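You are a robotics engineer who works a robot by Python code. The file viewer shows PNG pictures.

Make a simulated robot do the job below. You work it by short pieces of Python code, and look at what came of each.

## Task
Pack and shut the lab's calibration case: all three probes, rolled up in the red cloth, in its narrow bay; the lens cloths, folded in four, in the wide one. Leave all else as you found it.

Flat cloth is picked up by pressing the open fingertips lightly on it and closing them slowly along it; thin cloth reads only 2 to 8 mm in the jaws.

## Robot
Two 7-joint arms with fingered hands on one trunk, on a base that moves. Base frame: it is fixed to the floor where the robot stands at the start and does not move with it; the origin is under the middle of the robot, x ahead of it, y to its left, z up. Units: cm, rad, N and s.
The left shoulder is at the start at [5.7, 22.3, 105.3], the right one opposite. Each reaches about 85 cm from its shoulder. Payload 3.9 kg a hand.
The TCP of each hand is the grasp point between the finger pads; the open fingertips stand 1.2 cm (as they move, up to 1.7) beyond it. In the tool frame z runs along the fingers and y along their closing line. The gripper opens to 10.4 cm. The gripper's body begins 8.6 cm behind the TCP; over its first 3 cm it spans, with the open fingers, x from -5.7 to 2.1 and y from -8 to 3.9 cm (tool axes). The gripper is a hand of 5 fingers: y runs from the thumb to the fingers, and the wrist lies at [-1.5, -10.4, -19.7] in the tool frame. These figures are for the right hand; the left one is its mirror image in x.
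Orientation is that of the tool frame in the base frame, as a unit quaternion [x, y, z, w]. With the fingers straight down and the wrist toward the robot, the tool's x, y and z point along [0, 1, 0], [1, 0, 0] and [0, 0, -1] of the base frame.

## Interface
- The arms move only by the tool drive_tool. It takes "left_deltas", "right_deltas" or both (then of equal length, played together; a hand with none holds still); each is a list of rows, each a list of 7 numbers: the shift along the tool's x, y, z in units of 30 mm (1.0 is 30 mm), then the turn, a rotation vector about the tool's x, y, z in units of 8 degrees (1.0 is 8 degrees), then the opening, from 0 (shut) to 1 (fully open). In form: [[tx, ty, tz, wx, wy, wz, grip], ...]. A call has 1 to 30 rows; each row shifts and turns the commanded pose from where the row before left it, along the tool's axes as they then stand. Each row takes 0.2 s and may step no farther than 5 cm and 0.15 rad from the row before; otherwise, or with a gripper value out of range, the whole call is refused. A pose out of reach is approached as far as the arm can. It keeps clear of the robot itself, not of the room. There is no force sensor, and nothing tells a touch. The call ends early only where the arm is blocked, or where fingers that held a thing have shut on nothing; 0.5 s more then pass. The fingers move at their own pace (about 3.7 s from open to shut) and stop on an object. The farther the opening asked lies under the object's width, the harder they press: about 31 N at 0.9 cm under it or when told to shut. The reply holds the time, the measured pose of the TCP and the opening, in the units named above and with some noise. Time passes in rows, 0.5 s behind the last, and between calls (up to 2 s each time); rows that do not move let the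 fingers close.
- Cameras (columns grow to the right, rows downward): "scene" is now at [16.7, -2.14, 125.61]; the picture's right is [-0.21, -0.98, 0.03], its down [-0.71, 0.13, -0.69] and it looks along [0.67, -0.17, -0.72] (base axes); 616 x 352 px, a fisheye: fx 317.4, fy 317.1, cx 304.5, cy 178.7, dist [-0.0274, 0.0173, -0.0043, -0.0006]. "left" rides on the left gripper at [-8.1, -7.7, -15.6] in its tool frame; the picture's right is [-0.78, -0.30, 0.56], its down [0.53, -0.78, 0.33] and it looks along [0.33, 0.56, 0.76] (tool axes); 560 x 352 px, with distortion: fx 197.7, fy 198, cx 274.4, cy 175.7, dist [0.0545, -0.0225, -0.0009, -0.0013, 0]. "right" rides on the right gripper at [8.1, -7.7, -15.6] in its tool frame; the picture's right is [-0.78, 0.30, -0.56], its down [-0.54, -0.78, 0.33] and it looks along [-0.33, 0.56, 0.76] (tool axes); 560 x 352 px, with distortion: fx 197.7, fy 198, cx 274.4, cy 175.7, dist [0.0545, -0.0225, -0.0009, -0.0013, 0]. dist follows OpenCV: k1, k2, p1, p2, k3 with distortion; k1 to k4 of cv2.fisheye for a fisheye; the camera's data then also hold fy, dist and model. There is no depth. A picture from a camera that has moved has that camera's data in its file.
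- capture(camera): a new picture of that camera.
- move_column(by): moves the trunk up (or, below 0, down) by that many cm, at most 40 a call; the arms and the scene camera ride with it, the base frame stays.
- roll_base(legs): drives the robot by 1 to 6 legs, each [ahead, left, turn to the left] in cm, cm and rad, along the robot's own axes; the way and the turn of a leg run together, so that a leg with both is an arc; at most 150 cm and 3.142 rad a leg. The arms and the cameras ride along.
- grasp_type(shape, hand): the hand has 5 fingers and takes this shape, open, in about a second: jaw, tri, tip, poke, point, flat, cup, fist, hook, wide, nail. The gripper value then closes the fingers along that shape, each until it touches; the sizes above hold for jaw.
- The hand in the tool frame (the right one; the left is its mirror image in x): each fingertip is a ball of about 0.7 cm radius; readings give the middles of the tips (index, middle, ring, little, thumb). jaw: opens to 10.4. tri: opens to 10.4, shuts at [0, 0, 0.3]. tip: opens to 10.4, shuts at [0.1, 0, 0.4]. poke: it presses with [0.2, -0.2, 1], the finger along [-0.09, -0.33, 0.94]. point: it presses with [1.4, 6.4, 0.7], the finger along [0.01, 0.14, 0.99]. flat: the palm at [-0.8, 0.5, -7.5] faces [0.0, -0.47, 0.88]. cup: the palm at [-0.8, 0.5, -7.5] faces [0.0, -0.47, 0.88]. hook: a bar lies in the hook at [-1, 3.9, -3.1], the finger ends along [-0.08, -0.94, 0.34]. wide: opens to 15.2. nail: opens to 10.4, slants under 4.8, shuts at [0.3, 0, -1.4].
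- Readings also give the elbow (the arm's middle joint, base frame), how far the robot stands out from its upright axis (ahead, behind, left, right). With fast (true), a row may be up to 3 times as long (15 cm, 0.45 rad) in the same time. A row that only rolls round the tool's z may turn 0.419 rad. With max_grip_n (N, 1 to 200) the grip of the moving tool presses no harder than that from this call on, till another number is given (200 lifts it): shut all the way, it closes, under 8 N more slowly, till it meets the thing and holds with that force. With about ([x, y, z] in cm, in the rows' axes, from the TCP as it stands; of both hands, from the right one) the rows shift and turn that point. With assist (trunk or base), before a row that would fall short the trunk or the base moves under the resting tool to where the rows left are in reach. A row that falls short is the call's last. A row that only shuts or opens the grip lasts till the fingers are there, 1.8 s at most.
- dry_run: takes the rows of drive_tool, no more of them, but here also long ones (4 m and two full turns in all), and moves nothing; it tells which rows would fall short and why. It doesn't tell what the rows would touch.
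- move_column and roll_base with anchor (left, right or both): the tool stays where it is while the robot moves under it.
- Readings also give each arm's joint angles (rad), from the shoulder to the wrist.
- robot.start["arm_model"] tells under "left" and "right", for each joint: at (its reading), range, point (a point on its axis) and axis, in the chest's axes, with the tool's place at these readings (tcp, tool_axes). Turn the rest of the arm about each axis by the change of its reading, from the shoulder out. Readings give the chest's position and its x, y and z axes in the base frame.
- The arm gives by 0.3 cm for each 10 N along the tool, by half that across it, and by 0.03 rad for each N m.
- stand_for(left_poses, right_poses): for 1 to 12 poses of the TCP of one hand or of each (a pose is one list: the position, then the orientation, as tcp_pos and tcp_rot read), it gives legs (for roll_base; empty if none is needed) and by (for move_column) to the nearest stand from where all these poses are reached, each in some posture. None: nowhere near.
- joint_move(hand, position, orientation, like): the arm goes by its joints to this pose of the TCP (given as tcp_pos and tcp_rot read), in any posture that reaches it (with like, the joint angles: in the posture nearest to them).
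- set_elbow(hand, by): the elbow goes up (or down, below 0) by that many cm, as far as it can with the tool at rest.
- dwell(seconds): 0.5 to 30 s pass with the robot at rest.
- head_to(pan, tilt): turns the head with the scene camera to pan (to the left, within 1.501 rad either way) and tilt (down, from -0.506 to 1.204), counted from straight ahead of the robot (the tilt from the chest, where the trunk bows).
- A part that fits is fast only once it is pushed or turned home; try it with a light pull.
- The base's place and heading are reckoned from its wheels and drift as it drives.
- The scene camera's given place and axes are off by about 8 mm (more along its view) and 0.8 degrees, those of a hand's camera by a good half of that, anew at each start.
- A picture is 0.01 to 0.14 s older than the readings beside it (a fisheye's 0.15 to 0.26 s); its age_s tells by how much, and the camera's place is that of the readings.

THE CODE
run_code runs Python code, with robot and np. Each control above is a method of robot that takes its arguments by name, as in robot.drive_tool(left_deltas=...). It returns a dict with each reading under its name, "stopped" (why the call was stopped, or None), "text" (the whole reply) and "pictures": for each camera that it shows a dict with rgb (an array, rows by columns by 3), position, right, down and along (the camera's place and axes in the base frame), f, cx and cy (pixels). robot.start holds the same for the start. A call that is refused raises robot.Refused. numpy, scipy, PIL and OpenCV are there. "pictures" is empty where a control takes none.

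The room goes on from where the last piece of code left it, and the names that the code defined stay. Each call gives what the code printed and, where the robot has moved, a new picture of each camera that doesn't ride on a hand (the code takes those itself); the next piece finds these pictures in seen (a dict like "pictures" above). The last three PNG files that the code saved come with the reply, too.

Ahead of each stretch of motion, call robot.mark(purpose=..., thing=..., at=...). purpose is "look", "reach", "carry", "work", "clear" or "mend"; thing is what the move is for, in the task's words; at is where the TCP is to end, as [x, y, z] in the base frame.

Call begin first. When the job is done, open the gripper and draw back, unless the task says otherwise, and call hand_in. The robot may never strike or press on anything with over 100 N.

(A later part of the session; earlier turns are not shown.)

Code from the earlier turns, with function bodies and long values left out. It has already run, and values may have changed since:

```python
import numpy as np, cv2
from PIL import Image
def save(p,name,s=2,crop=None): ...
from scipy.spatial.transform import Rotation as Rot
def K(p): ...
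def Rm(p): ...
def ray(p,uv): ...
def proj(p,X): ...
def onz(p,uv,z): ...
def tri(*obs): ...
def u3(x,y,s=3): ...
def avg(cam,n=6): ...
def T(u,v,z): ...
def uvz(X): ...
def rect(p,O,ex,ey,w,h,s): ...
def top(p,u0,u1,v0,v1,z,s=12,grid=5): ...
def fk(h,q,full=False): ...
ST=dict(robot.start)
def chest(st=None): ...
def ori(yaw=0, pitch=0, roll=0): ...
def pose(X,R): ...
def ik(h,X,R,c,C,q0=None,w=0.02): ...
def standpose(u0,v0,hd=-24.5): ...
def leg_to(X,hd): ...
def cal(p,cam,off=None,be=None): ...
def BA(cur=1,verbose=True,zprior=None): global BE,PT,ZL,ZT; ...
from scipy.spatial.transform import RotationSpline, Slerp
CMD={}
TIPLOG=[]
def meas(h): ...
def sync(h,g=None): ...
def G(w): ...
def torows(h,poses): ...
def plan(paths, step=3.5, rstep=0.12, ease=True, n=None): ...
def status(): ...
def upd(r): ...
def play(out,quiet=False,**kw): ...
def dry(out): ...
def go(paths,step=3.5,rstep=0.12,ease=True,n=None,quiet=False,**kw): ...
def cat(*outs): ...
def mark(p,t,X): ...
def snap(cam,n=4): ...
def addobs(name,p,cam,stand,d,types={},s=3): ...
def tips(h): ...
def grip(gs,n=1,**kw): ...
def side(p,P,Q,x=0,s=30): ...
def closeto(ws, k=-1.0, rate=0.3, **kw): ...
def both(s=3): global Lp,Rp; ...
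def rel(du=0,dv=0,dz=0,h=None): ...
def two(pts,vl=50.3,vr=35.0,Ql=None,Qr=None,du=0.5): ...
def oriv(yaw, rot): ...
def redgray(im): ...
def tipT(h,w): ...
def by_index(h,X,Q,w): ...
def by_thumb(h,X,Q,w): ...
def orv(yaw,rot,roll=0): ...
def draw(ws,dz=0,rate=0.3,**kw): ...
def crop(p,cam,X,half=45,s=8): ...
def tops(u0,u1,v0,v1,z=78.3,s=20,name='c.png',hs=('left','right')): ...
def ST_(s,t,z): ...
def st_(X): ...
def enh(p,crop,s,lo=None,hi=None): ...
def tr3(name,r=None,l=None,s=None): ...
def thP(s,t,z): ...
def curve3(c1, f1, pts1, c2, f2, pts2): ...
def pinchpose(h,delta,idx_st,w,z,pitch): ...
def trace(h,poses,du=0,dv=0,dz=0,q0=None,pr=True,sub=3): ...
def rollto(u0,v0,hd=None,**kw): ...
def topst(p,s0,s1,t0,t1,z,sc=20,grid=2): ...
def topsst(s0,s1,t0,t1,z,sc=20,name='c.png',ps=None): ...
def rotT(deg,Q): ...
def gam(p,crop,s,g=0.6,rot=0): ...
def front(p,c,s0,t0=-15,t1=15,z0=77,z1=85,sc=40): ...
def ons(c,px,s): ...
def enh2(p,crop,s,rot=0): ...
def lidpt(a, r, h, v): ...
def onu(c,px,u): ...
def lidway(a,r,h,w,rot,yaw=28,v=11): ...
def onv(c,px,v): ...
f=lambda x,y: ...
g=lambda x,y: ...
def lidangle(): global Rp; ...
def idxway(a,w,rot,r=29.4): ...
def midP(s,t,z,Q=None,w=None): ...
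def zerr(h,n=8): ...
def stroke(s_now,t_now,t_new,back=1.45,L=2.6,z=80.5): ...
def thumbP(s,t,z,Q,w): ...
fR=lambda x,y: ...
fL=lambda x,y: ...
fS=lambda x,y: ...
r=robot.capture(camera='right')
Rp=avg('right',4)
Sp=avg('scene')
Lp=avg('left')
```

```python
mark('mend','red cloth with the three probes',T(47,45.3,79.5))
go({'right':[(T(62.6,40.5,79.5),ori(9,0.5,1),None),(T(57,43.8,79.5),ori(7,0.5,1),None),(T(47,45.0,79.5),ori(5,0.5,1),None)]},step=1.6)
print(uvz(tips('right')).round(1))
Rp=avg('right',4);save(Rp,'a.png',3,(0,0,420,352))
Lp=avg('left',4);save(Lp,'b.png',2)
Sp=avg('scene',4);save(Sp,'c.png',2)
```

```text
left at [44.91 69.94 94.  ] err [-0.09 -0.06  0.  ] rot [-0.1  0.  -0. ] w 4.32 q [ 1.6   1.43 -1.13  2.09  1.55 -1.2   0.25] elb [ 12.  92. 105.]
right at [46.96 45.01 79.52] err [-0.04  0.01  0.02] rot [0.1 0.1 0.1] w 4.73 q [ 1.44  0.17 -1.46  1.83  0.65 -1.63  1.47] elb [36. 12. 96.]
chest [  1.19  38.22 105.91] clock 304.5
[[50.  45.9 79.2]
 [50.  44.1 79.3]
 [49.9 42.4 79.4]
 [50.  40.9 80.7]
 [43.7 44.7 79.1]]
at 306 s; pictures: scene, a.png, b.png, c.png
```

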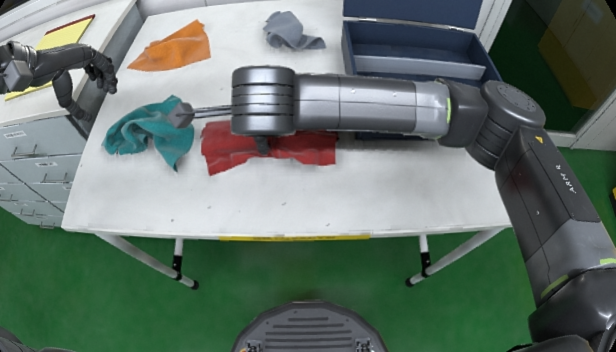

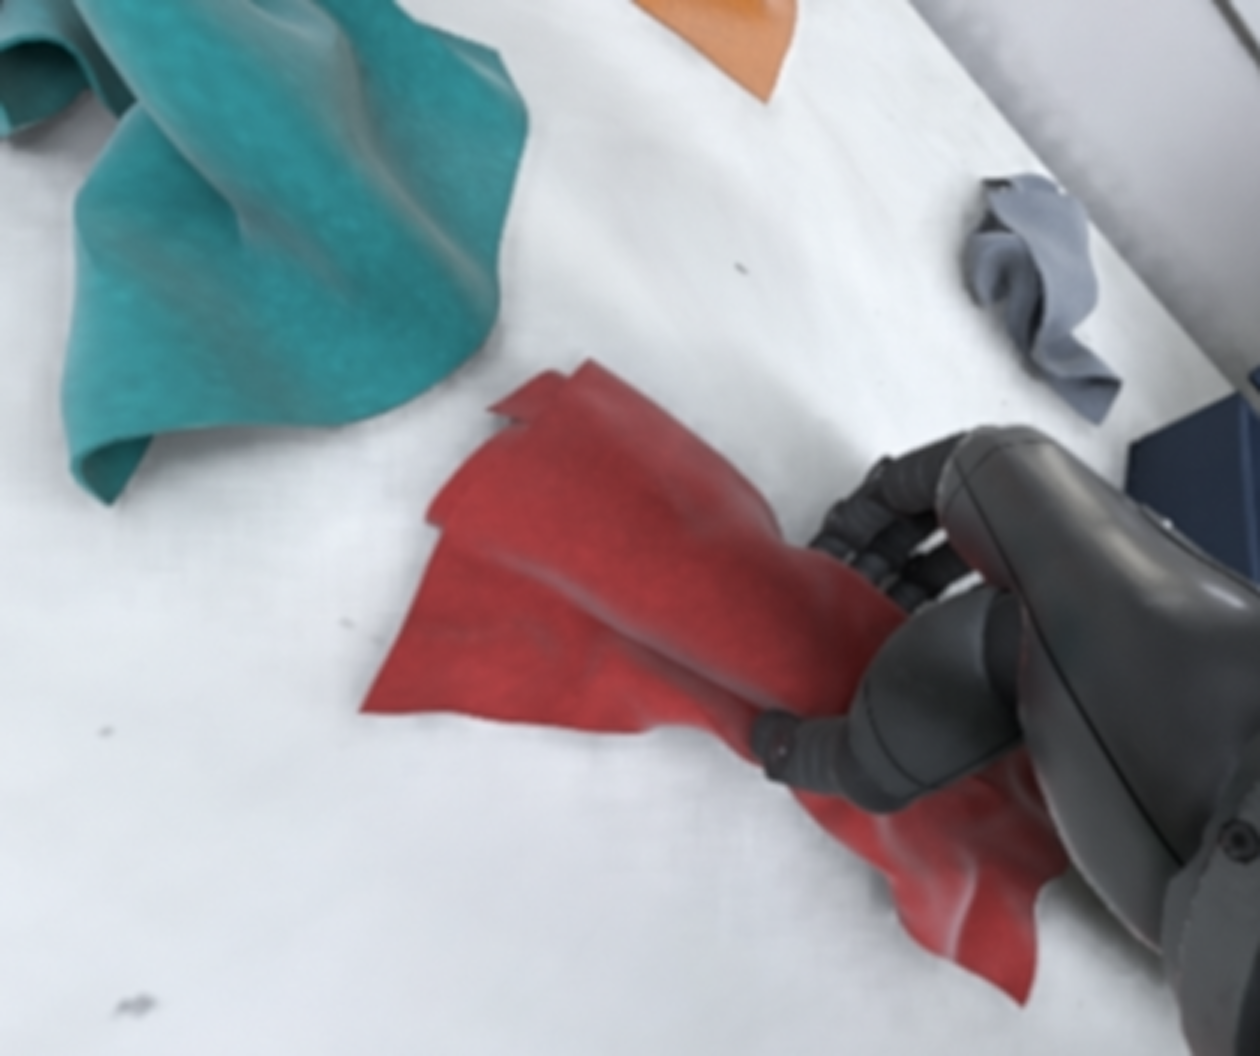

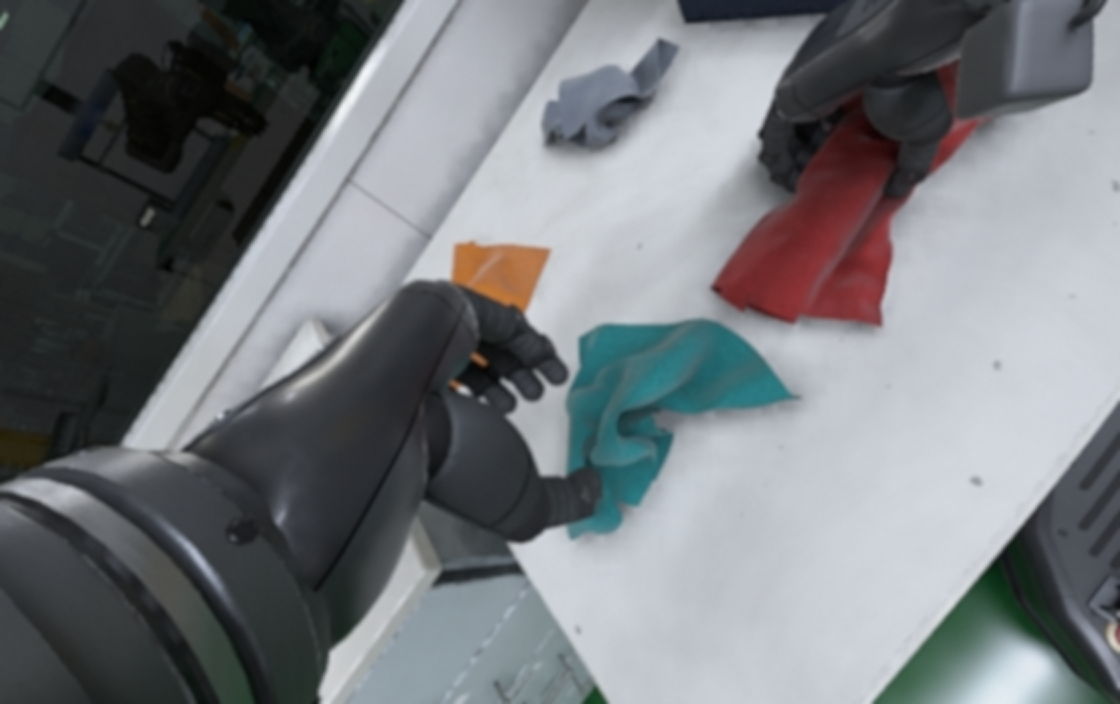

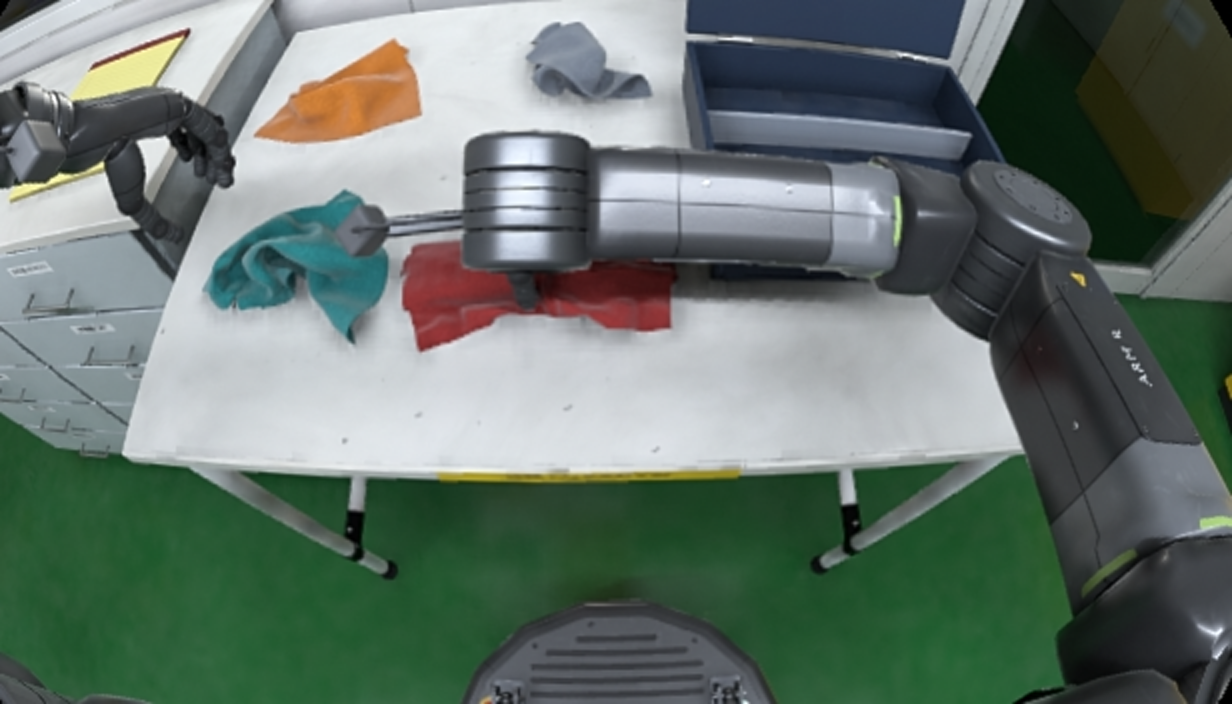

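```python
ims=[top(cal(p,c),34,60,28,62,78.4,16,2) for p,c in((Lp,'left'),(Rp,'right'))]
Image.fromarray(np.hstack(ims)).save('a.png')
Image.fromarray(top(cal(Sp,'scene'),34,60,28,62,78.4,25,2)).save('b.png')
Image.fromarray(gam(Lp,(340,90,460,180),9,0.6)).save('c.png')
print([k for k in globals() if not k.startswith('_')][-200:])
```

```text
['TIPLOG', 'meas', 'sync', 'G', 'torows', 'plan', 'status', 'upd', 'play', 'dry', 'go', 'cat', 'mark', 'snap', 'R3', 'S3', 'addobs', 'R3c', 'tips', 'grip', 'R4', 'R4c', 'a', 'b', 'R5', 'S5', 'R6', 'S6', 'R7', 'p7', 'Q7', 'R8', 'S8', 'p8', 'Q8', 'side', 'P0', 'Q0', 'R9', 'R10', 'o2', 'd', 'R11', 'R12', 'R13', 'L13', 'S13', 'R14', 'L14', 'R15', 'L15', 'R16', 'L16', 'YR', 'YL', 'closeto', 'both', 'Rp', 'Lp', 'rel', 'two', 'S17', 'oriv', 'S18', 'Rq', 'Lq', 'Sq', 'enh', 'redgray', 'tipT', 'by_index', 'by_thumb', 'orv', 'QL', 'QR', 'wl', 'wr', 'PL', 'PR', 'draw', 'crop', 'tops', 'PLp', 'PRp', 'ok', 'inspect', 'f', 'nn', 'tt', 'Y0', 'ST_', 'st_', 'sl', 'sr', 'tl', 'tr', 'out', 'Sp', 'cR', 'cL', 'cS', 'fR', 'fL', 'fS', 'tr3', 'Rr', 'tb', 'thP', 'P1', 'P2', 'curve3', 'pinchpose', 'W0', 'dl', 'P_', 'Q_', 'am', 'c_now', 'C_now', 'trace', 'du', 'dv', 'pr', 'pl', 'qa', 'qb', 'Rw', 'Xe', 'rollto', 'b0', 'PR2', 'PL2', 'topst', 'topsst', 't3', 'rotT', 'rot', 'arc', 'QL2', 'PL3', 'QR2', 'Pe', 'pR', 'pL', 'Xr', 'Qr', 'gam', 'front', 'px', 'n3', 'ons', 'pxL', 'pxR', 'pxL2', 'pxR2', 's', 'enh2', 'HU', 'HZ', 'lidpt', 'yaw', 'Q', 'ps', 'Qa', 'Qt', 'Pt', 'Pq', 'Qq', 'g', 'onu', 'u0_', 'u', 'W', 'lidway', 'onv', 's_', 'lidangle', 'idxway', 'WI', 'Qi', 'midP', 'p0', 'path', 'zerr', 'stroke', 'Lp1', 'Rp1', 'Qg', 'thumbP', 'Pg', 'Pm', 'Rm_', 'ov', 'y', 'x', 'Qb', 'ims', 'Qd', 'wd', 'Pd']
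at 306 s; pictures: a.png, b.png, c.png
```

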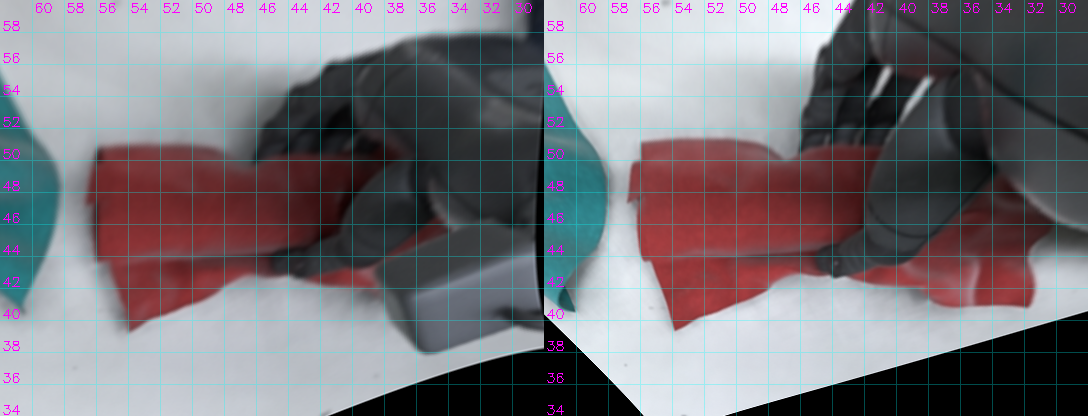

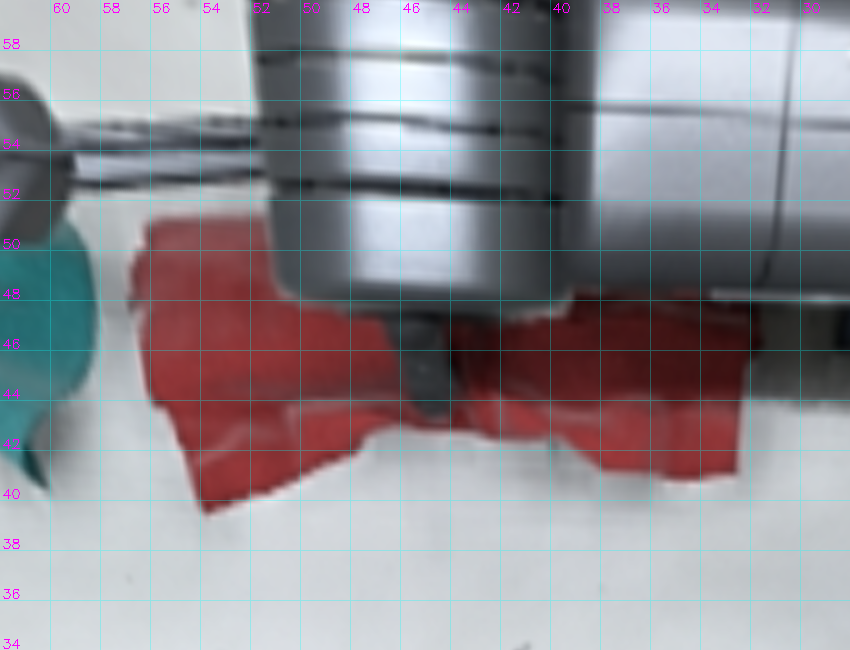

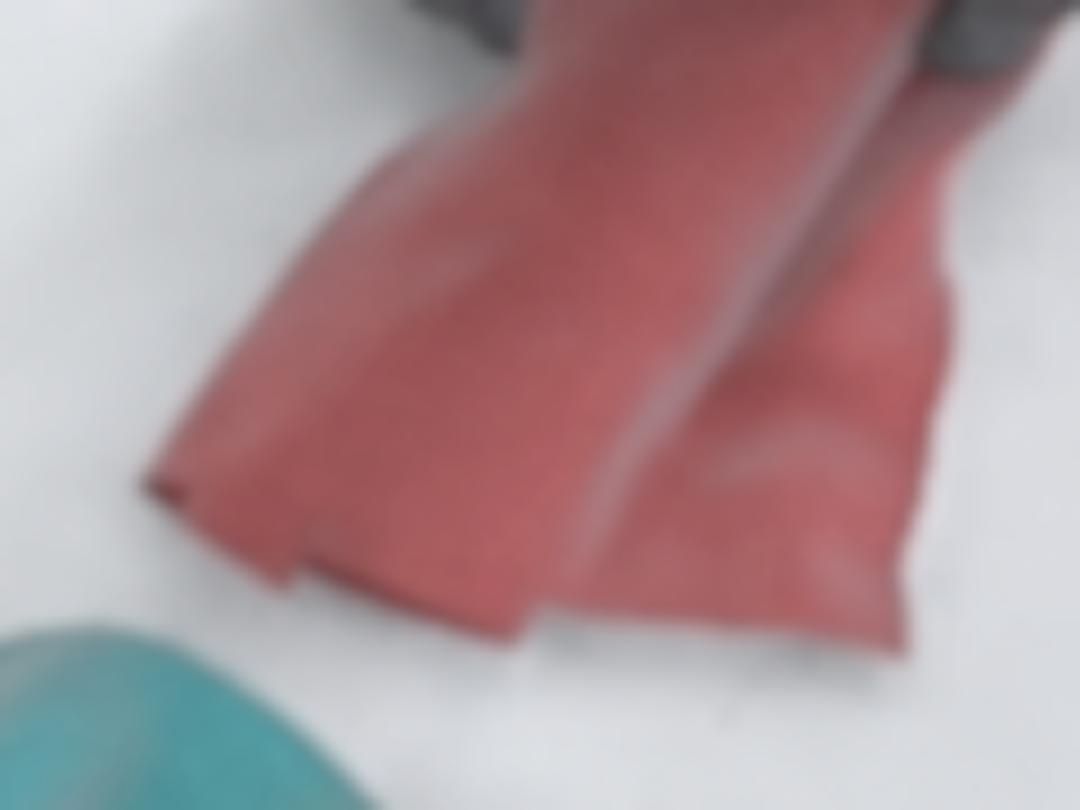

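```python
c_now,C_now=chest()
for yaw in (60,75,88):
    Ql=ori(-yaw,2,0);Qr=ori(yaw,2,0)
    print(yaw)
    print(trace('left',[(CMD['left'][0],CMD['left'][1]),(T(39,53,86),Ql),(T(39,52,79),Ql),(T(33,52,83),Ql),(T(47,52,92),Ql),(T(62,52,79),Ql)]))
    print(trace('right',[(CMD['right'][0],CMD['right'][1]),(T(39,36,86),Qr),(T(39,36,79),Qr),(T(33,36,83),Qr),(T(47,36,92),Qr),(T(62,36,79),Qr)]))
```

```text
60
   left [45. 70. 94.] [ 1.6   1.43 -1.13  2.08  1.54 -1.2   0.25] err 0.00
   left [39. 53. 86.] [ 1.46  1.15 -1.25  2.29  1.47 -1.02  0.09] err 0.00
   left [39. 52. 79.] [ 1.31  1.12 -1.34  2.27  1.25 -0.89  0.12] err 0.00
   left [33. 52. 83.] [ 1.36  1.22 -1.29  2.5   1.27 -0.96  0.27] err 0.00
   left [47. 52. 92.] [ 1.59  0.95 -1.18  1.98  1.62 -1.17 -0.03] err 0.00
   left [62. 52. 79.] [ 1.42  0.63 -1.25  1.27  1.61 -1.01 -0.52] err 0.00
(np.float64(0.0), np.float64(0.01))
   right [47. 45. 80.] [ 1.44  0.17 -1.46  1.82  0.64 -1.63  1.47] err 0.00
   right [39. 36. 86.] [ 1.51  0.7  -1.33  2.23  1.19 -1.13  0.48] err 0.00
   right [39. 36. 79.] [ 1.37  0.71 -1.42  2.2   1.   -1.03  0.47] err 0.00
   right [33. 36. 83.] [ 1.42  0.72 -1.38  2.42  1.   -1.18  0.66] err 0.00
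   right [47. 36. 92.] [ 1.61  0.61 -1.23  1.91  1.42 -1.2   0.24] err 0.00
   right [62. 36. 79.] [ 1.44  0.36 -1.28  1.2   1.45 -0.99 -0.33] err 0.00
(np.float64(0.0), np.float64(0.09))
75
   left [45. 70. 94.] [ 1.6   1.43 -1.13  2.08  1.54 -1.2   0.25] err 0.00
   left [39. 53. 86.] [ 1.44  1.12 -1.23  2.19  1.7  -1.05 -0.3 ] err 0.00
   left [39. 52. 79.] [ 1.31  1.09 -1.32  2.16  1.54 -0.92 -0.32] err 0.00
   left [33. 52. 83.] [ 1.36  1.2  -1.27  2.4   1.54 -0.96 -0.15] err 0.00
   left [47. 52. 92.] [ 1.58  0.92 -1.18  1.86  1.8  -1.23 -0.38] err 0.00
   left [62. 52. 79.] [ 1.44  0.56 -1.23  1.1   1.78 -1.16 -0.91] err 0.00
(np.float64(0.0), np.float64(0.11))
   right [47. 45. 80.] [ 1.44  0.17 -1.46  1.82  0.64 -1.63  1.47] err 0.00
   right [39. 36. 86.] [ 1.48  0.7  -1.28  2.13  1.42 -1.1   0.09] err 0.00
   right [39. 36. 79.] [ 1.35  0.71 -1.37  2.11  1.26 -0.99  0.04] err 0.00
   right [33. 36. 83.] [ 1.4   0.74 -1.33  2.34  1.23 -1.09  0.26] err 0.00
   right [47. 36. 92.] [ 1.59  0.59 -1.19  1.81  1.61 -1.21 -0.13] err 0.00
   right [62. 36. 79.] [ 1.44  0.29 -1.22  1.02  1.64 -1.11 -0.75] err 0.00
(np.float64(0.0), np.float64(0.18))
88
   left [45. 70. 94.] [ 1.6   1.43 -1.13  2.08  1.54 -1.2   0.25] err 0.00
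   left [39. 53. 86.] [ 1.43  1.07 -1.2   2.09  1.85 -1.15 -0.59] err 0.00
   left [39. 52. 79.] [ 1.3   1.04 -1.28  2.07  1.72 -1.02 -0.64] err 0.00
   left [33. 52. 83.] [ 1.35  1.16 -1.25  2.31  1.73 -1.03 -0.47] err 0.00
   left [47. 52. 92.] [ 1.58  0.86 -1.17  1.75  1.93 -1.33 -0.65] err 0.00
   left [62. 52. 79.] [ 1.47  0.47 -1.23  0.91  1.88 -1.32 -1.2 ] err 0.00
(np.float64(0.0), np.float64(0.2))
   right [47. 45. 80.] [ 1.44  0.17 -1.46  1.82  0.64 -1.63  1.47] err 0.00
   right [39. 36. 86.] [ 1.44  0.66 -1.22  2.04  1.59 -1.15 -0.24] err 0.00
   right [39. 36. 79.] [ 1.31  0.67 -1.3   2.01  1.47 -1.05 -0.31] err 0.00
   right [33. 36. 83.] [ 1.36  0.72 -1.27  2.25  1.43 -1.1  -0.08] err 0.00
   right [47. 36. 92.] [ 1.56  0.54 -1.14  1.7   1.74 -1.3  -0.43] err 0.00
   right [62. 36. 79.] [ 1.47  0.2  -1.18  0.81  1.74 -1.27 -1.07] err 0.00
(np.float64(0.0), np.float64(0.26))
at 306 s; pictures: none, as the robot has not moved
```

```python
mark('mend','red cloth: smooth the loose flap',T(45.6,45,79.3))
go({'right':[(T(46.9,45.0,79.25),ori(5,2,1),G(4.9)),(T(45.6,44.9,79.2),ori(5,2,1),G(7.4))]},n=8,ease=False,max_grip_n=15)
print(uvz(tips('right')).round(1))
QL=ori(-75,2,0);QR=ori(75,2,0)
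mark('reach','red cloth: corners of the outer flap',T(41.5,36,84.5))
go({'right':[(T(45.4,44.9,83.5),ori(8,2,1),G(7.4)),(T(43.5,40.5,85.5),ori(40,2,0),G(6)),(T(41.5,36,84.5),QR,G(4.6))],
    'left':[(T(44.8,68.5,93.5),ori(-30,1,0),G(4.4)),(T(43,60,89.5),ori(-55,2,0),G(4.6)),(T(41,52.5,84.5),QL,G(4.6))]},max_grip_n=15)
Rp=avg('right',4);Lp=avg('left',4);Sp=avg('scene',4)
save(Rp,'a.png',2);save(Lp,'b.png',2);save(Sp,'c.png',2)
```

```text
left at [44.92 69.94 94.01] err [-0.08 -0.06  0.01] rot [-0.1  0.  -0. ] w 4.32 q [ 1.6   1.43 -1.13  2.09  1.55 -1.2   0.25] elb [ 12.  92. 105.]
right at [45.63 44.86 79.27] err [ 0.03 -0.04  0.07] rot [0.3 0.3 0.1] w 7.63 q [ 1.42  0.17 -1.48  1.89  0.6  -1.66  1.51] elb [36. 12. 95.]
chest [  1.19  38.22 105.91] clock 307.7
[[50.  45.9 79.1]
 [50.1 44.1 79. ]
 [50.2 42.5 79.3]
 [50.6 40.9 80.6]
 [40.7 44.4 78.9]]
left at [40.84 52.37 84.5 ] err [-0.16 -0.13  0.  ] rot [-0.1  0.3 -0. ] w 4.49 q [ 1.42  1.08 -1.24  2.12  1.68 -1.04 -0.33] elb [ 22.  88. 101.]
right at [41.55 35.96 84.54] err [ 0.05 -0.04  0.04] rot [-0.  -0.  -0.3] w 4.6 q [ 1.48  0.68 -1.31  2.05  1.42 -1.06  0.02] elb [31. -4. 99.]
chest [  1.2   38.09 105.92] clock 311.1
at 311 s; pictures: scene, a.png, b.png, c.png
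```

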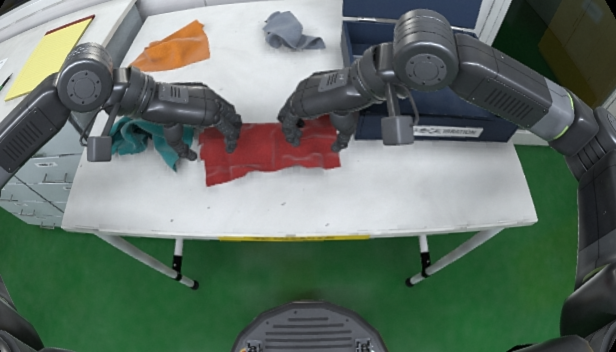

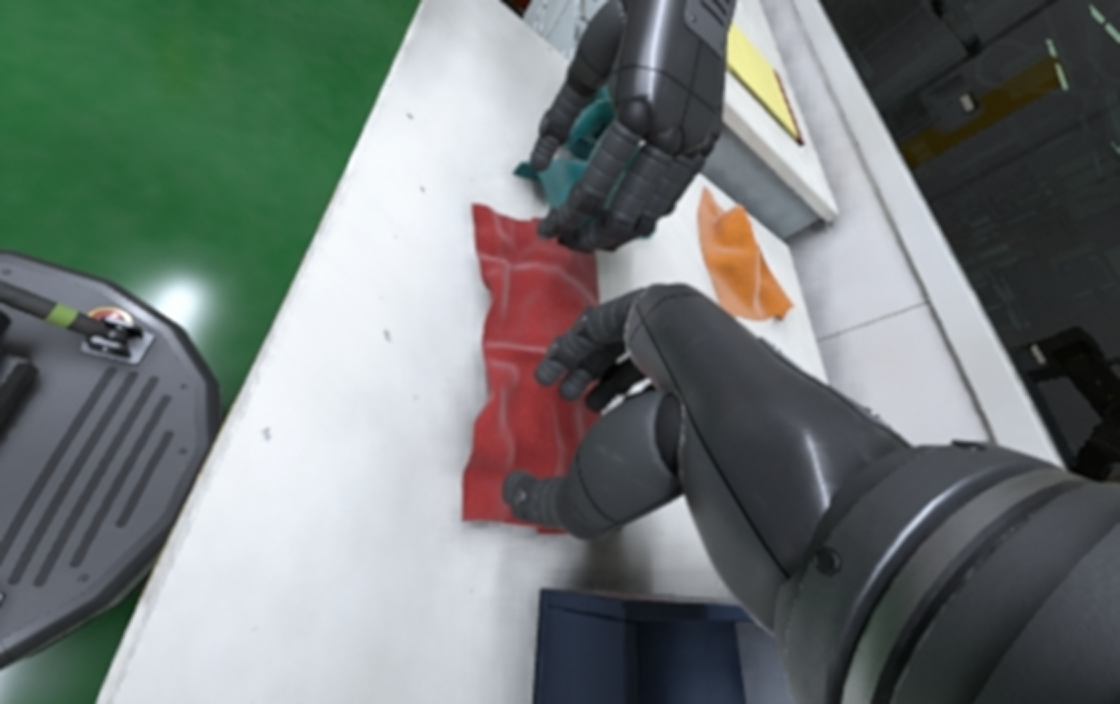

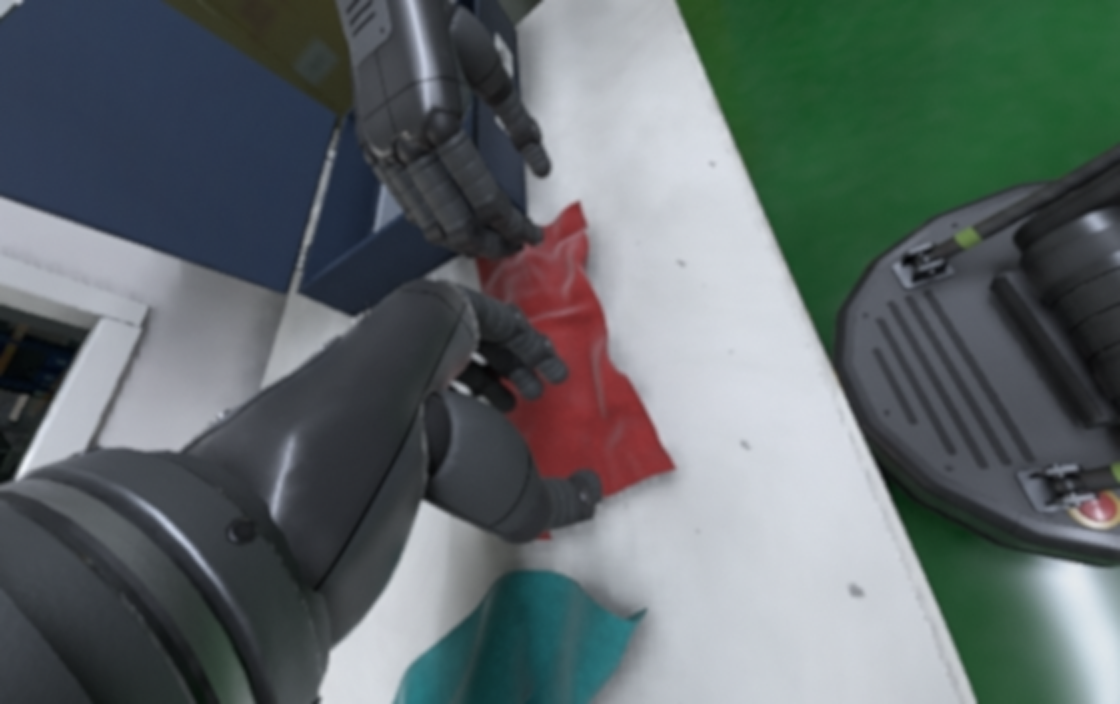

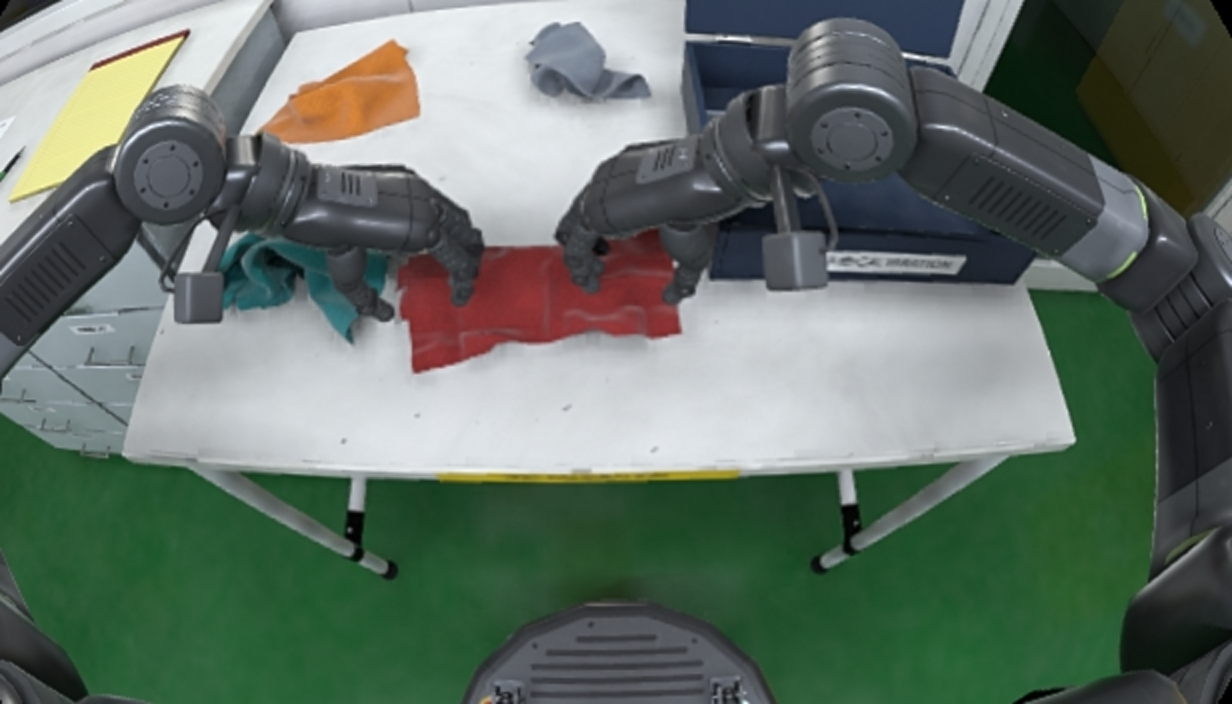

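```python
def views(u0,u1,v0,v1,z=78.35,s=20,g=0.7,hs=('left','right')):
    ims=[]
    for p,c in((Lp,'left'),(Rp,'right'),(Sp,'scene')):
        q=dict(p); q['rgb']=((p['rgb']/255.)**g*255).astype(np.uint8)
        im=top(cal(q,c),u0,u1,v0,v1,z,s,2)
        for h in hs:
            for i,t in enumerate(uvz(tips(h))): cv2.circle(im,(int((v1-t[1])*s),int((u1-t[0])*s)),int(0.7*s),(255,255,0) if i<4 else (0,255,0),1)
        ims.append(im)
    for im,n in zip(ims,'abc'): Image.fromarray(im).save(n+'.png')
views(34,56,28,60,s=30)
print(uvz(tips('left')).round(1),uvz(tips('right')).round(1))
```

```text
[[41.1 49.4 84.2]
 [42.7 49.7 84.2]
 [44.3 50.1 84.5]
 [45.7 50.4 85.8]
 [40.1 55.2 84.1]] [[41.8 39.1 84.2]
 [43.4 38.6 84.2]
 [44.9 38.2 84.7]
 [46.4 38.  85.8]
 [40.7 33.  84.1]]
at 311 s; pictures: a.png, b.png, c.png
```

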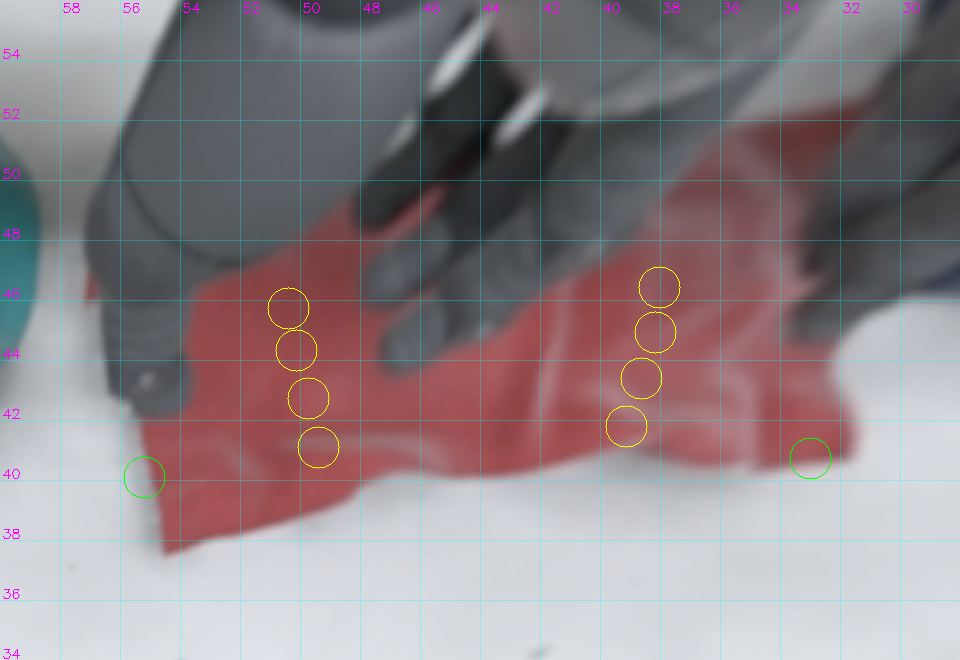

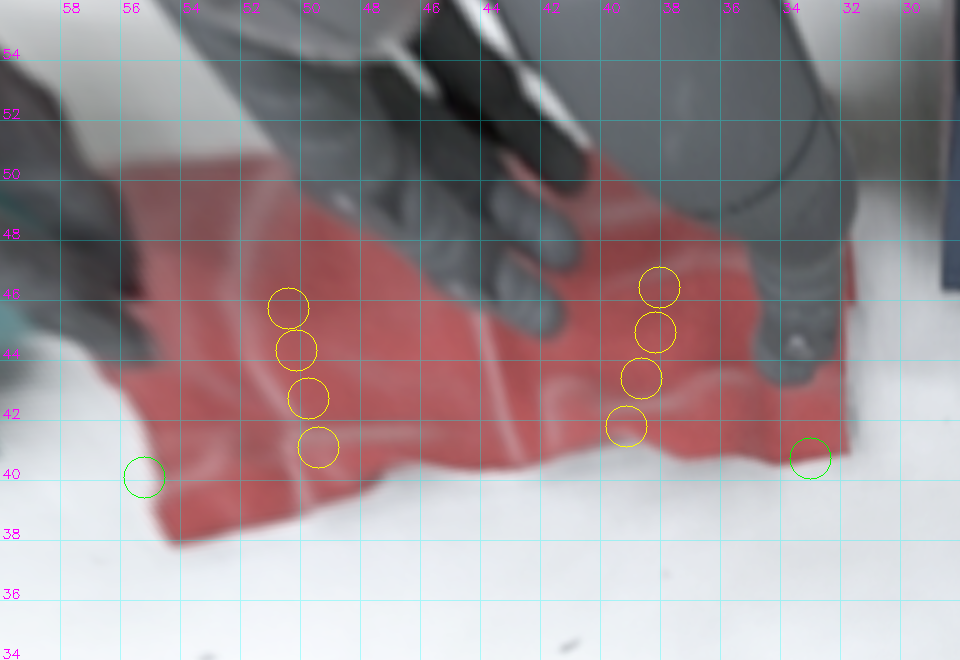

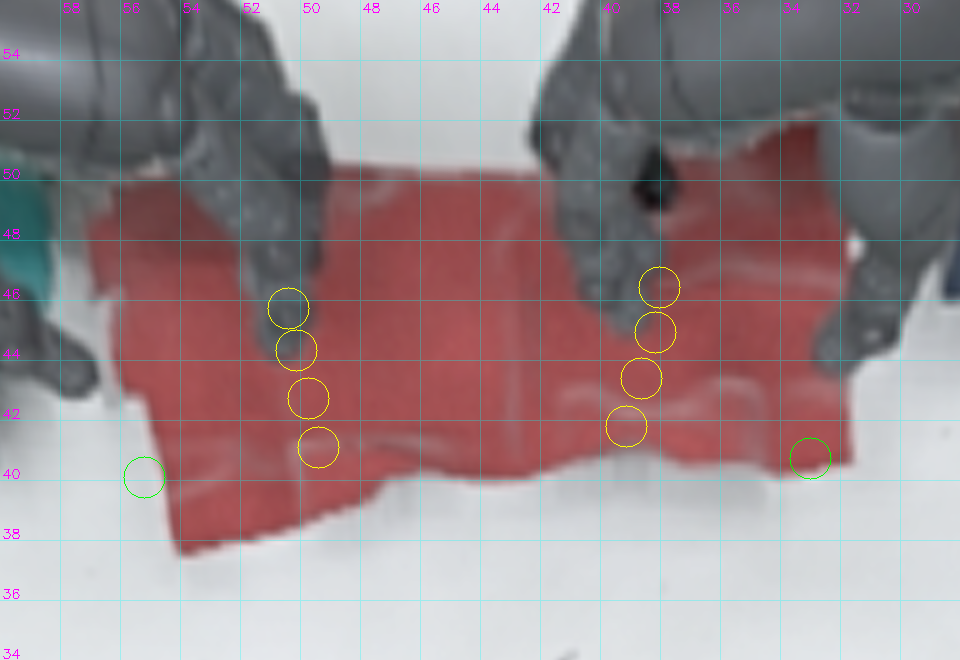

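```python
for h in('left','right'):
    L=sorted([(round(w,1),np.round(np.array(t)[[0,1,2,4]].ravel(),1).tolist()) for hh,s_,w,t in TIPLOG if hh==h and s_=='jaw'])
    seen_w=set()
    for w,t in L:
        if round(w*1.0) not in seen_w: seen_w.add(round(w*1.0)); print(h,w,t)
print(ST['right_fingertips'],ST['left_fingertips'])
```

```text
left 0.0 [-0.7, 0.4, 0.4, 1.1, 0.0, 0.4, 2.6, 0.0, 0.1, 0.1, -0.0, 0.2]
left 0.6 [-0.7, 0.8, 0.4, 1.1, 0.7, 0.2, 2.7, 0.5, 0.1, 0.0, -0.4, 0.1]
left 1.7 [-0.6, 1.3, 0.3, 1.1, 1.4, 0.3, 2.7, 1.4, 0.1, 0.0, -1.1, 0.1]
left 2.6 [-0.6, 1.8, 0.5, 1.1, 1.9, 0.4, 2.8, 2.1, 0.1, 0.0, -1.9, 0.2]
left 4.2 [-0.6, 3.0, 0.4, 1.1, 2.9, 0.4, 2.6, 3.0, 0.0, 0.0, -2.9, 0.3]
left 4.6 [-0.6, 3.0, 0.4, 1.1, 3.1, 0.4, 2.7, 3.1, 0.1, -0.0, -3.1, 0.3]
left 10.4 [-0.6, 5.7, 0.4, 1.1, 6.0, 0.4, 2.8, 6.0, -0.1, -0.0, -5.9, 0.2]
right 0.0 [0.7, 0.1, 0.4, -1.3, 0.1, 0.4, -2.9, 0.0, 0.0, -0.2, 0.3, 0.2]
right 0.6 [0.6, 0.7, 0.3, -1.1, 0.7, 0.2, -2.8, 0.5, 0.1, -0.0, 0.1, -0.1]
right 1.6 [0.5, 1.5, 0.3, -1.1, 1.5, 0.3, -2.7, 1.4, -0.0, 0.1, -1.2, 0.2]
right 2.6 [0.6, 2.1, 0.5, -1.0, 2.0, 0.3, -2.8, 2.0, 0.1, -0.1, -2.0, 0.3]
right 3.5 [0.5, 2.4, 0.4, -1.2, 2.5, 0.4, -2.8, 2.5, 0.1, -0.0, -2.6, 0.2]
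right 4.6 [0.5, 3.0, 0.4, -1.1, 3.0, 0.4, -2.8, 3.0, 0.1, -0.0, -3.1, 0.3]
right 5.8 [0.6, 3.6, 0.4, -1.1, 3.6, 0.4, -2.7, 3.7, 0.1, 0.1, -3.7, 0.4]
right 6.6 [0.6, 3.9, 0.4, -1.1, 3.9, 0.4, -2.7, 3.9, 0.0, -0.1, -4.0, 0.2]
right 7.6 [0.6, 4.5, 0.3, -1.1, 4.4, 0.3, -2.8, 4.3, 0.0, -0.0, -4.9, 0.2]
right 9.5 [0.5, 5.4, 0.4, -1.1, 5.6, 0.4, -2.6, 5.5, -0.0, -0.0, -5.6, 0.2]
[[0.61, 3.08, 0.42], [-1.07, 3.05, 0.43], [-2.67, 3.01, -0.06], [-4.14, 3.31, -1.15], [0.01, -3.09, 0.34]] [[-0.53, 2.93, 0.41], [1.13, 3.05, 0.41], [2.78, 3.06, 0.09], [4.19, 3.22, -1.19], [0.01, -2.91, 0.29]]
at 311 s; pictures: none, as the robot has not moved
```

```python
from scipy.optimize import brentq
def tips5(h,w):
    s=1 if h=='right' else -1
    return np.array([[0.6*s,0.7+w/2,0.4],[-1.1*s,0.72+w/2,0.4],[-2.75*s,0.75+w/2,0.05],[-4.2*s,1.0+w/2,-1.2],[0,-0.78-w/2,0.28]])
def pQ(h,yaw,lift,w):
    # lift>0 raises the little-finger side; pitch levels thumb and index
    r=-lift if h=='right' else lift
    f=lambda p:(lambda t:t[0,2]-t[4,2])(tips5(h,w)@ori(yaw,p,r).T)
    return ori(yaw,brentq(f,-30,30),r)
def at(h,i,X,Q,w): return X-Q@tips5(h,w)[i]
def showtips(h,P,Q,w): print(h,uvz(P).round(2),uvz(P+tips5(h,w)@Q.T).round(1).tolist())
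QL=pQ('left',-75,14,4.6);QR=pQ('right',88,26,4.6)
PL=at('left',4,T(39.2,53.6,78.58),QL,4.6);PR=at('right',4,T(41.8,32.7,78.58),QR,4.6)
showtips('left',PL,QL,4.6);showtips('right',PR,QR,4.6)
mark('reach','red cloth: corners of the outer flap',PR)
go({'left':[(PL+T(0,0,2),QL,None),(PL,QL,None)],'right':[(PR+T(-0.3,0,2),QR,None),(PR,QR,None)]},step=1.5)
print(uvz(tips('left')).round(2),uvz(tips('right')).round(2))
Rp=avg('right',4);Lp=avg('left',4);Sp=avg('scene',4)
views(34,56,28,60,s=30)
```

```text
left [39.93 50.62 78.98] [[40.2, 47.6, 78.6], [41.8, 48.0, 79.0], [43.3, 48.4, 79.7], [44.4, 48.5, 81.3], [39.2, 53.6, 78.6]]
right [41.78 35.76 79.02] [[41.5, 38.8, 78.6], [43.1, 38.7, 79.3], [44.4, 38.6, 80.4], [45.1, 38.8, 82.1], [41.8, 32.7, 78.6]]
left at [39.72 50.43 79.31] err [-0.21 -0.19  0.33] rot [ 0.3  0.1 -0.1] w 4.52 q [ 1.29  1.07 -1.32  2.31  1.15 -0.89 -0.12] elb [21. 88. 98.]
right at [41.68 35.77 79.37] err [-0.1   0.    0.35] rot [-0.2 -0.5 -0.3] w 4.63 q [ 1.35  0.74 -1.44  2.23  0.87 -0.9  -0.1 ] elb [28. -5. 96.]
chest [  1.05  38.05 105.81] clock 313.0
[[40.08 47.48 78.9 ]
 [41.66 47.79 79.3 ]
 [43.13 48.2  80.01]
 [44.18 48.37 81.6 ]
 [39.13 53.46 78.87]] [[41.45 38.89 78.9 ]
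 [42.95 38.76 79.64]
 [44.16 38.6  80.78]
 [45.   38.77 82.43]
 [41.91 32.66 79.  ]]
at 313 s; pictures: scene, a.png, b.png, c.png
```

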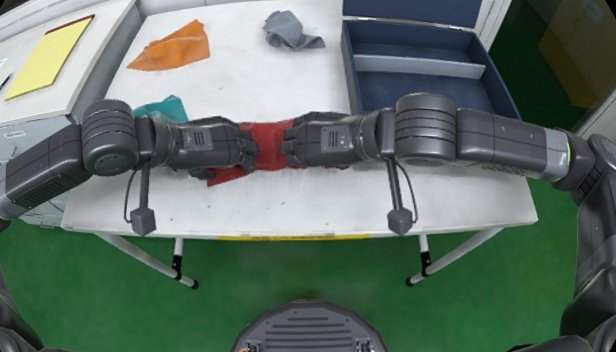

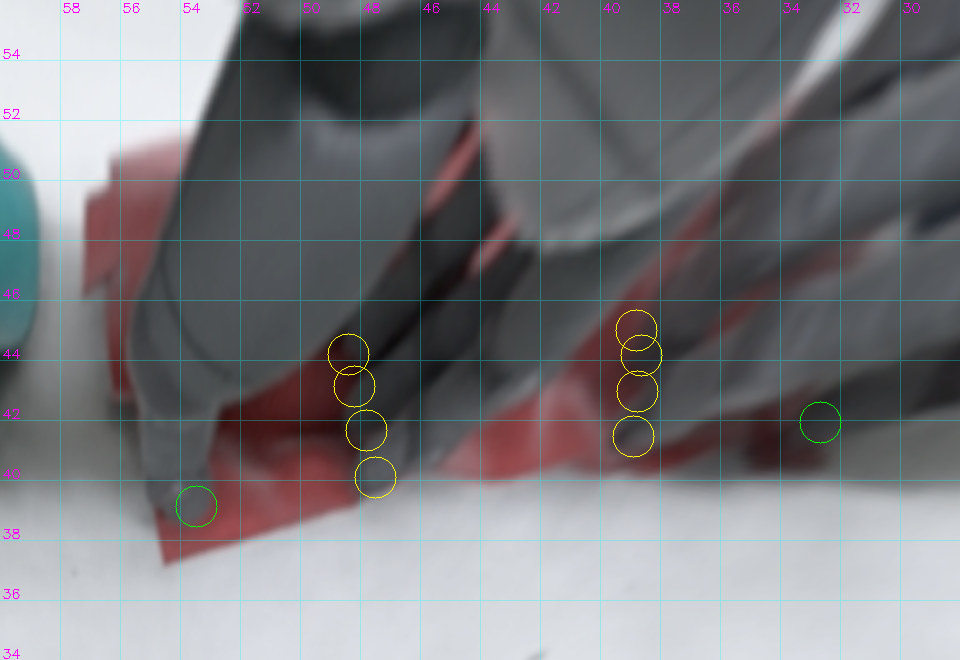

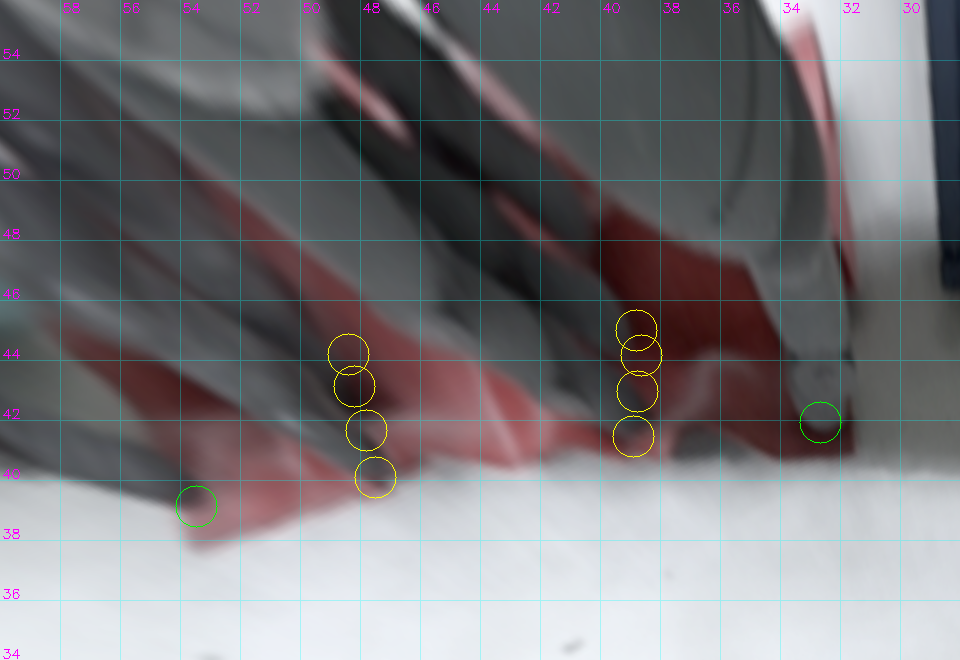

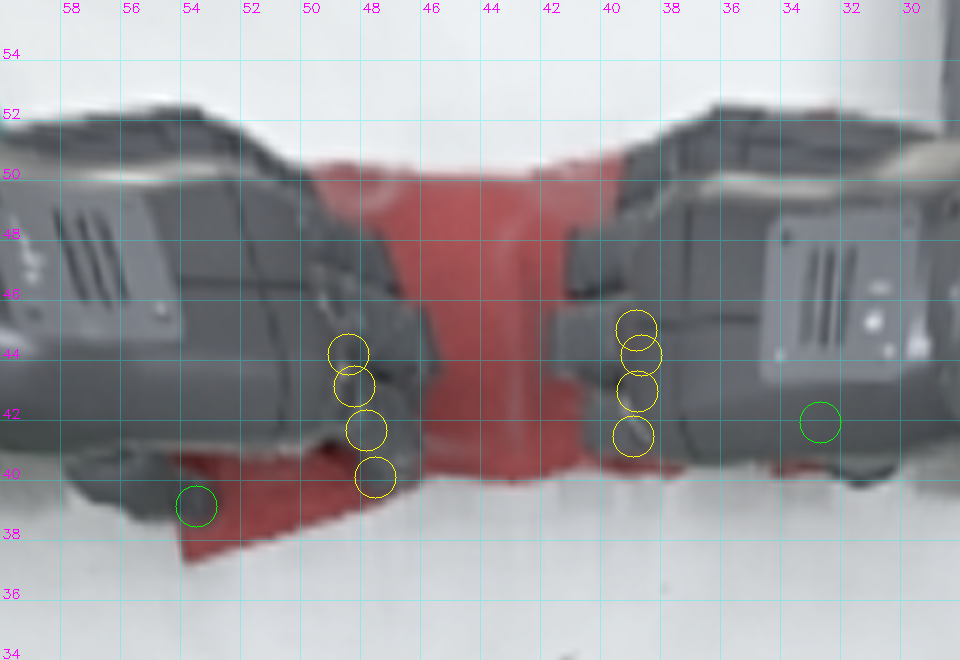

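```python
def pitchby(Q,deg): return Q@Rot.from_rotvec([-np.radians(deg),0,0]).as_matrix()
def pinch(hs,k=0.0,lean=0,w1=0.0,rate=0.3,extra=None,**kw):
    P={};n=1
    for h in hs:
        p,R,g=CMD[h]; w0=g*10.4; y=R[:,1].copy(); y[2]=0; y/=np.linalg.norm(y); kk=k[h] if isinstance(k,dict) else k
        ex=np.zeros(3) if extra is None else extra[h]
        P[h]=[(p+y*(w0-w)/2*kk+ex*(w0-w)/(w0-w1),pitchby(R,lean*f),G(w)) for w,f in(((w0+w1)/2,0.15),(w1,1.0))]
        n=max(n,int(np.ceil((w0-w1)/rate)))
    out={}
    for h in hs:
        p,R,g=CMD[h]; W_=[(p,R,g)]+P[h]; t=np.arange(1,n+1)/n
        Ps=np.array([[np.interp(x,[0,.5,1],[w[0][i] for w in W_]) for i in range(3)] for x in t])
        Qs=Slerp([0,.5,1],Rot.from_matrix([w[1] for w in W_]))(t).as_matrix(); gs=np.interp(t,[0,.5,1],[w[2] for w in W_])
        out[h]=list(zip(Ps,Qs,gs)); out[h]+=[out[h][-1]]*2
    return play(out,**kw)
mark('reach','red cloth: pinch the outer flap',CMD['right'][0])
pinch(('left','right'),k=0.75,lean=7,max_grip_n=15)
print(uvz(tips('left')).round(2),uvz(tips('right')).round(2))
def shots(n=4):
    global Rp,Lp,Sp
    Rp=avg('right',n);Lp=avg('left',n);Sp=avg('scene',n)
def three(g=0.7,sc=(130,40,430,220)):
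    Image.fromarray(gam(Lp,(190,60,420,330),4,g)).save('a.png');Image.fromarray(gam(Rp,(140,60,370,330),4,g)).save('b.png');Image.fromarray(gam(Sp,sc,4,g)).save('c.png')
shots();three()
```

```text
left at [40.19 48.76 79.2 ] err [-0.18 -0.2   0.22] rot [-0.1  0.1  0.1] w 0.49 q [ 1.25  1.09 -1.34  2.29  1.15 -0.73 -0.16] elb [21. 88. 98.]
right at [41.92 37.54 79.42] err [0.07 0.06 0.4 ] rot [ 0.2 -0.3 -0. ] w 0.0 q [ 1.3   0.76 -1.44  2.19  0.9  -0.73 -0.17] elb [28. -6. 95.]
chest [  1.1   38.07 105.85] clock 317.1
[[40.   47.77 78.88]
 [41.5  48.3  79.32]
 [42.94 48.93 79.87]
 [44.09 49.32 81.53]
 [40.1  48.6  79.33]] [[41.58 38.1  78.92]
 [42.99 37.99 79.65]
 [44.33 37.38 80.61]
 [45.18 37.31 82.35]
 [42.17 37.11 79.01]]
at 317 s; pictures: scene, a.png, b.png, c.png
```

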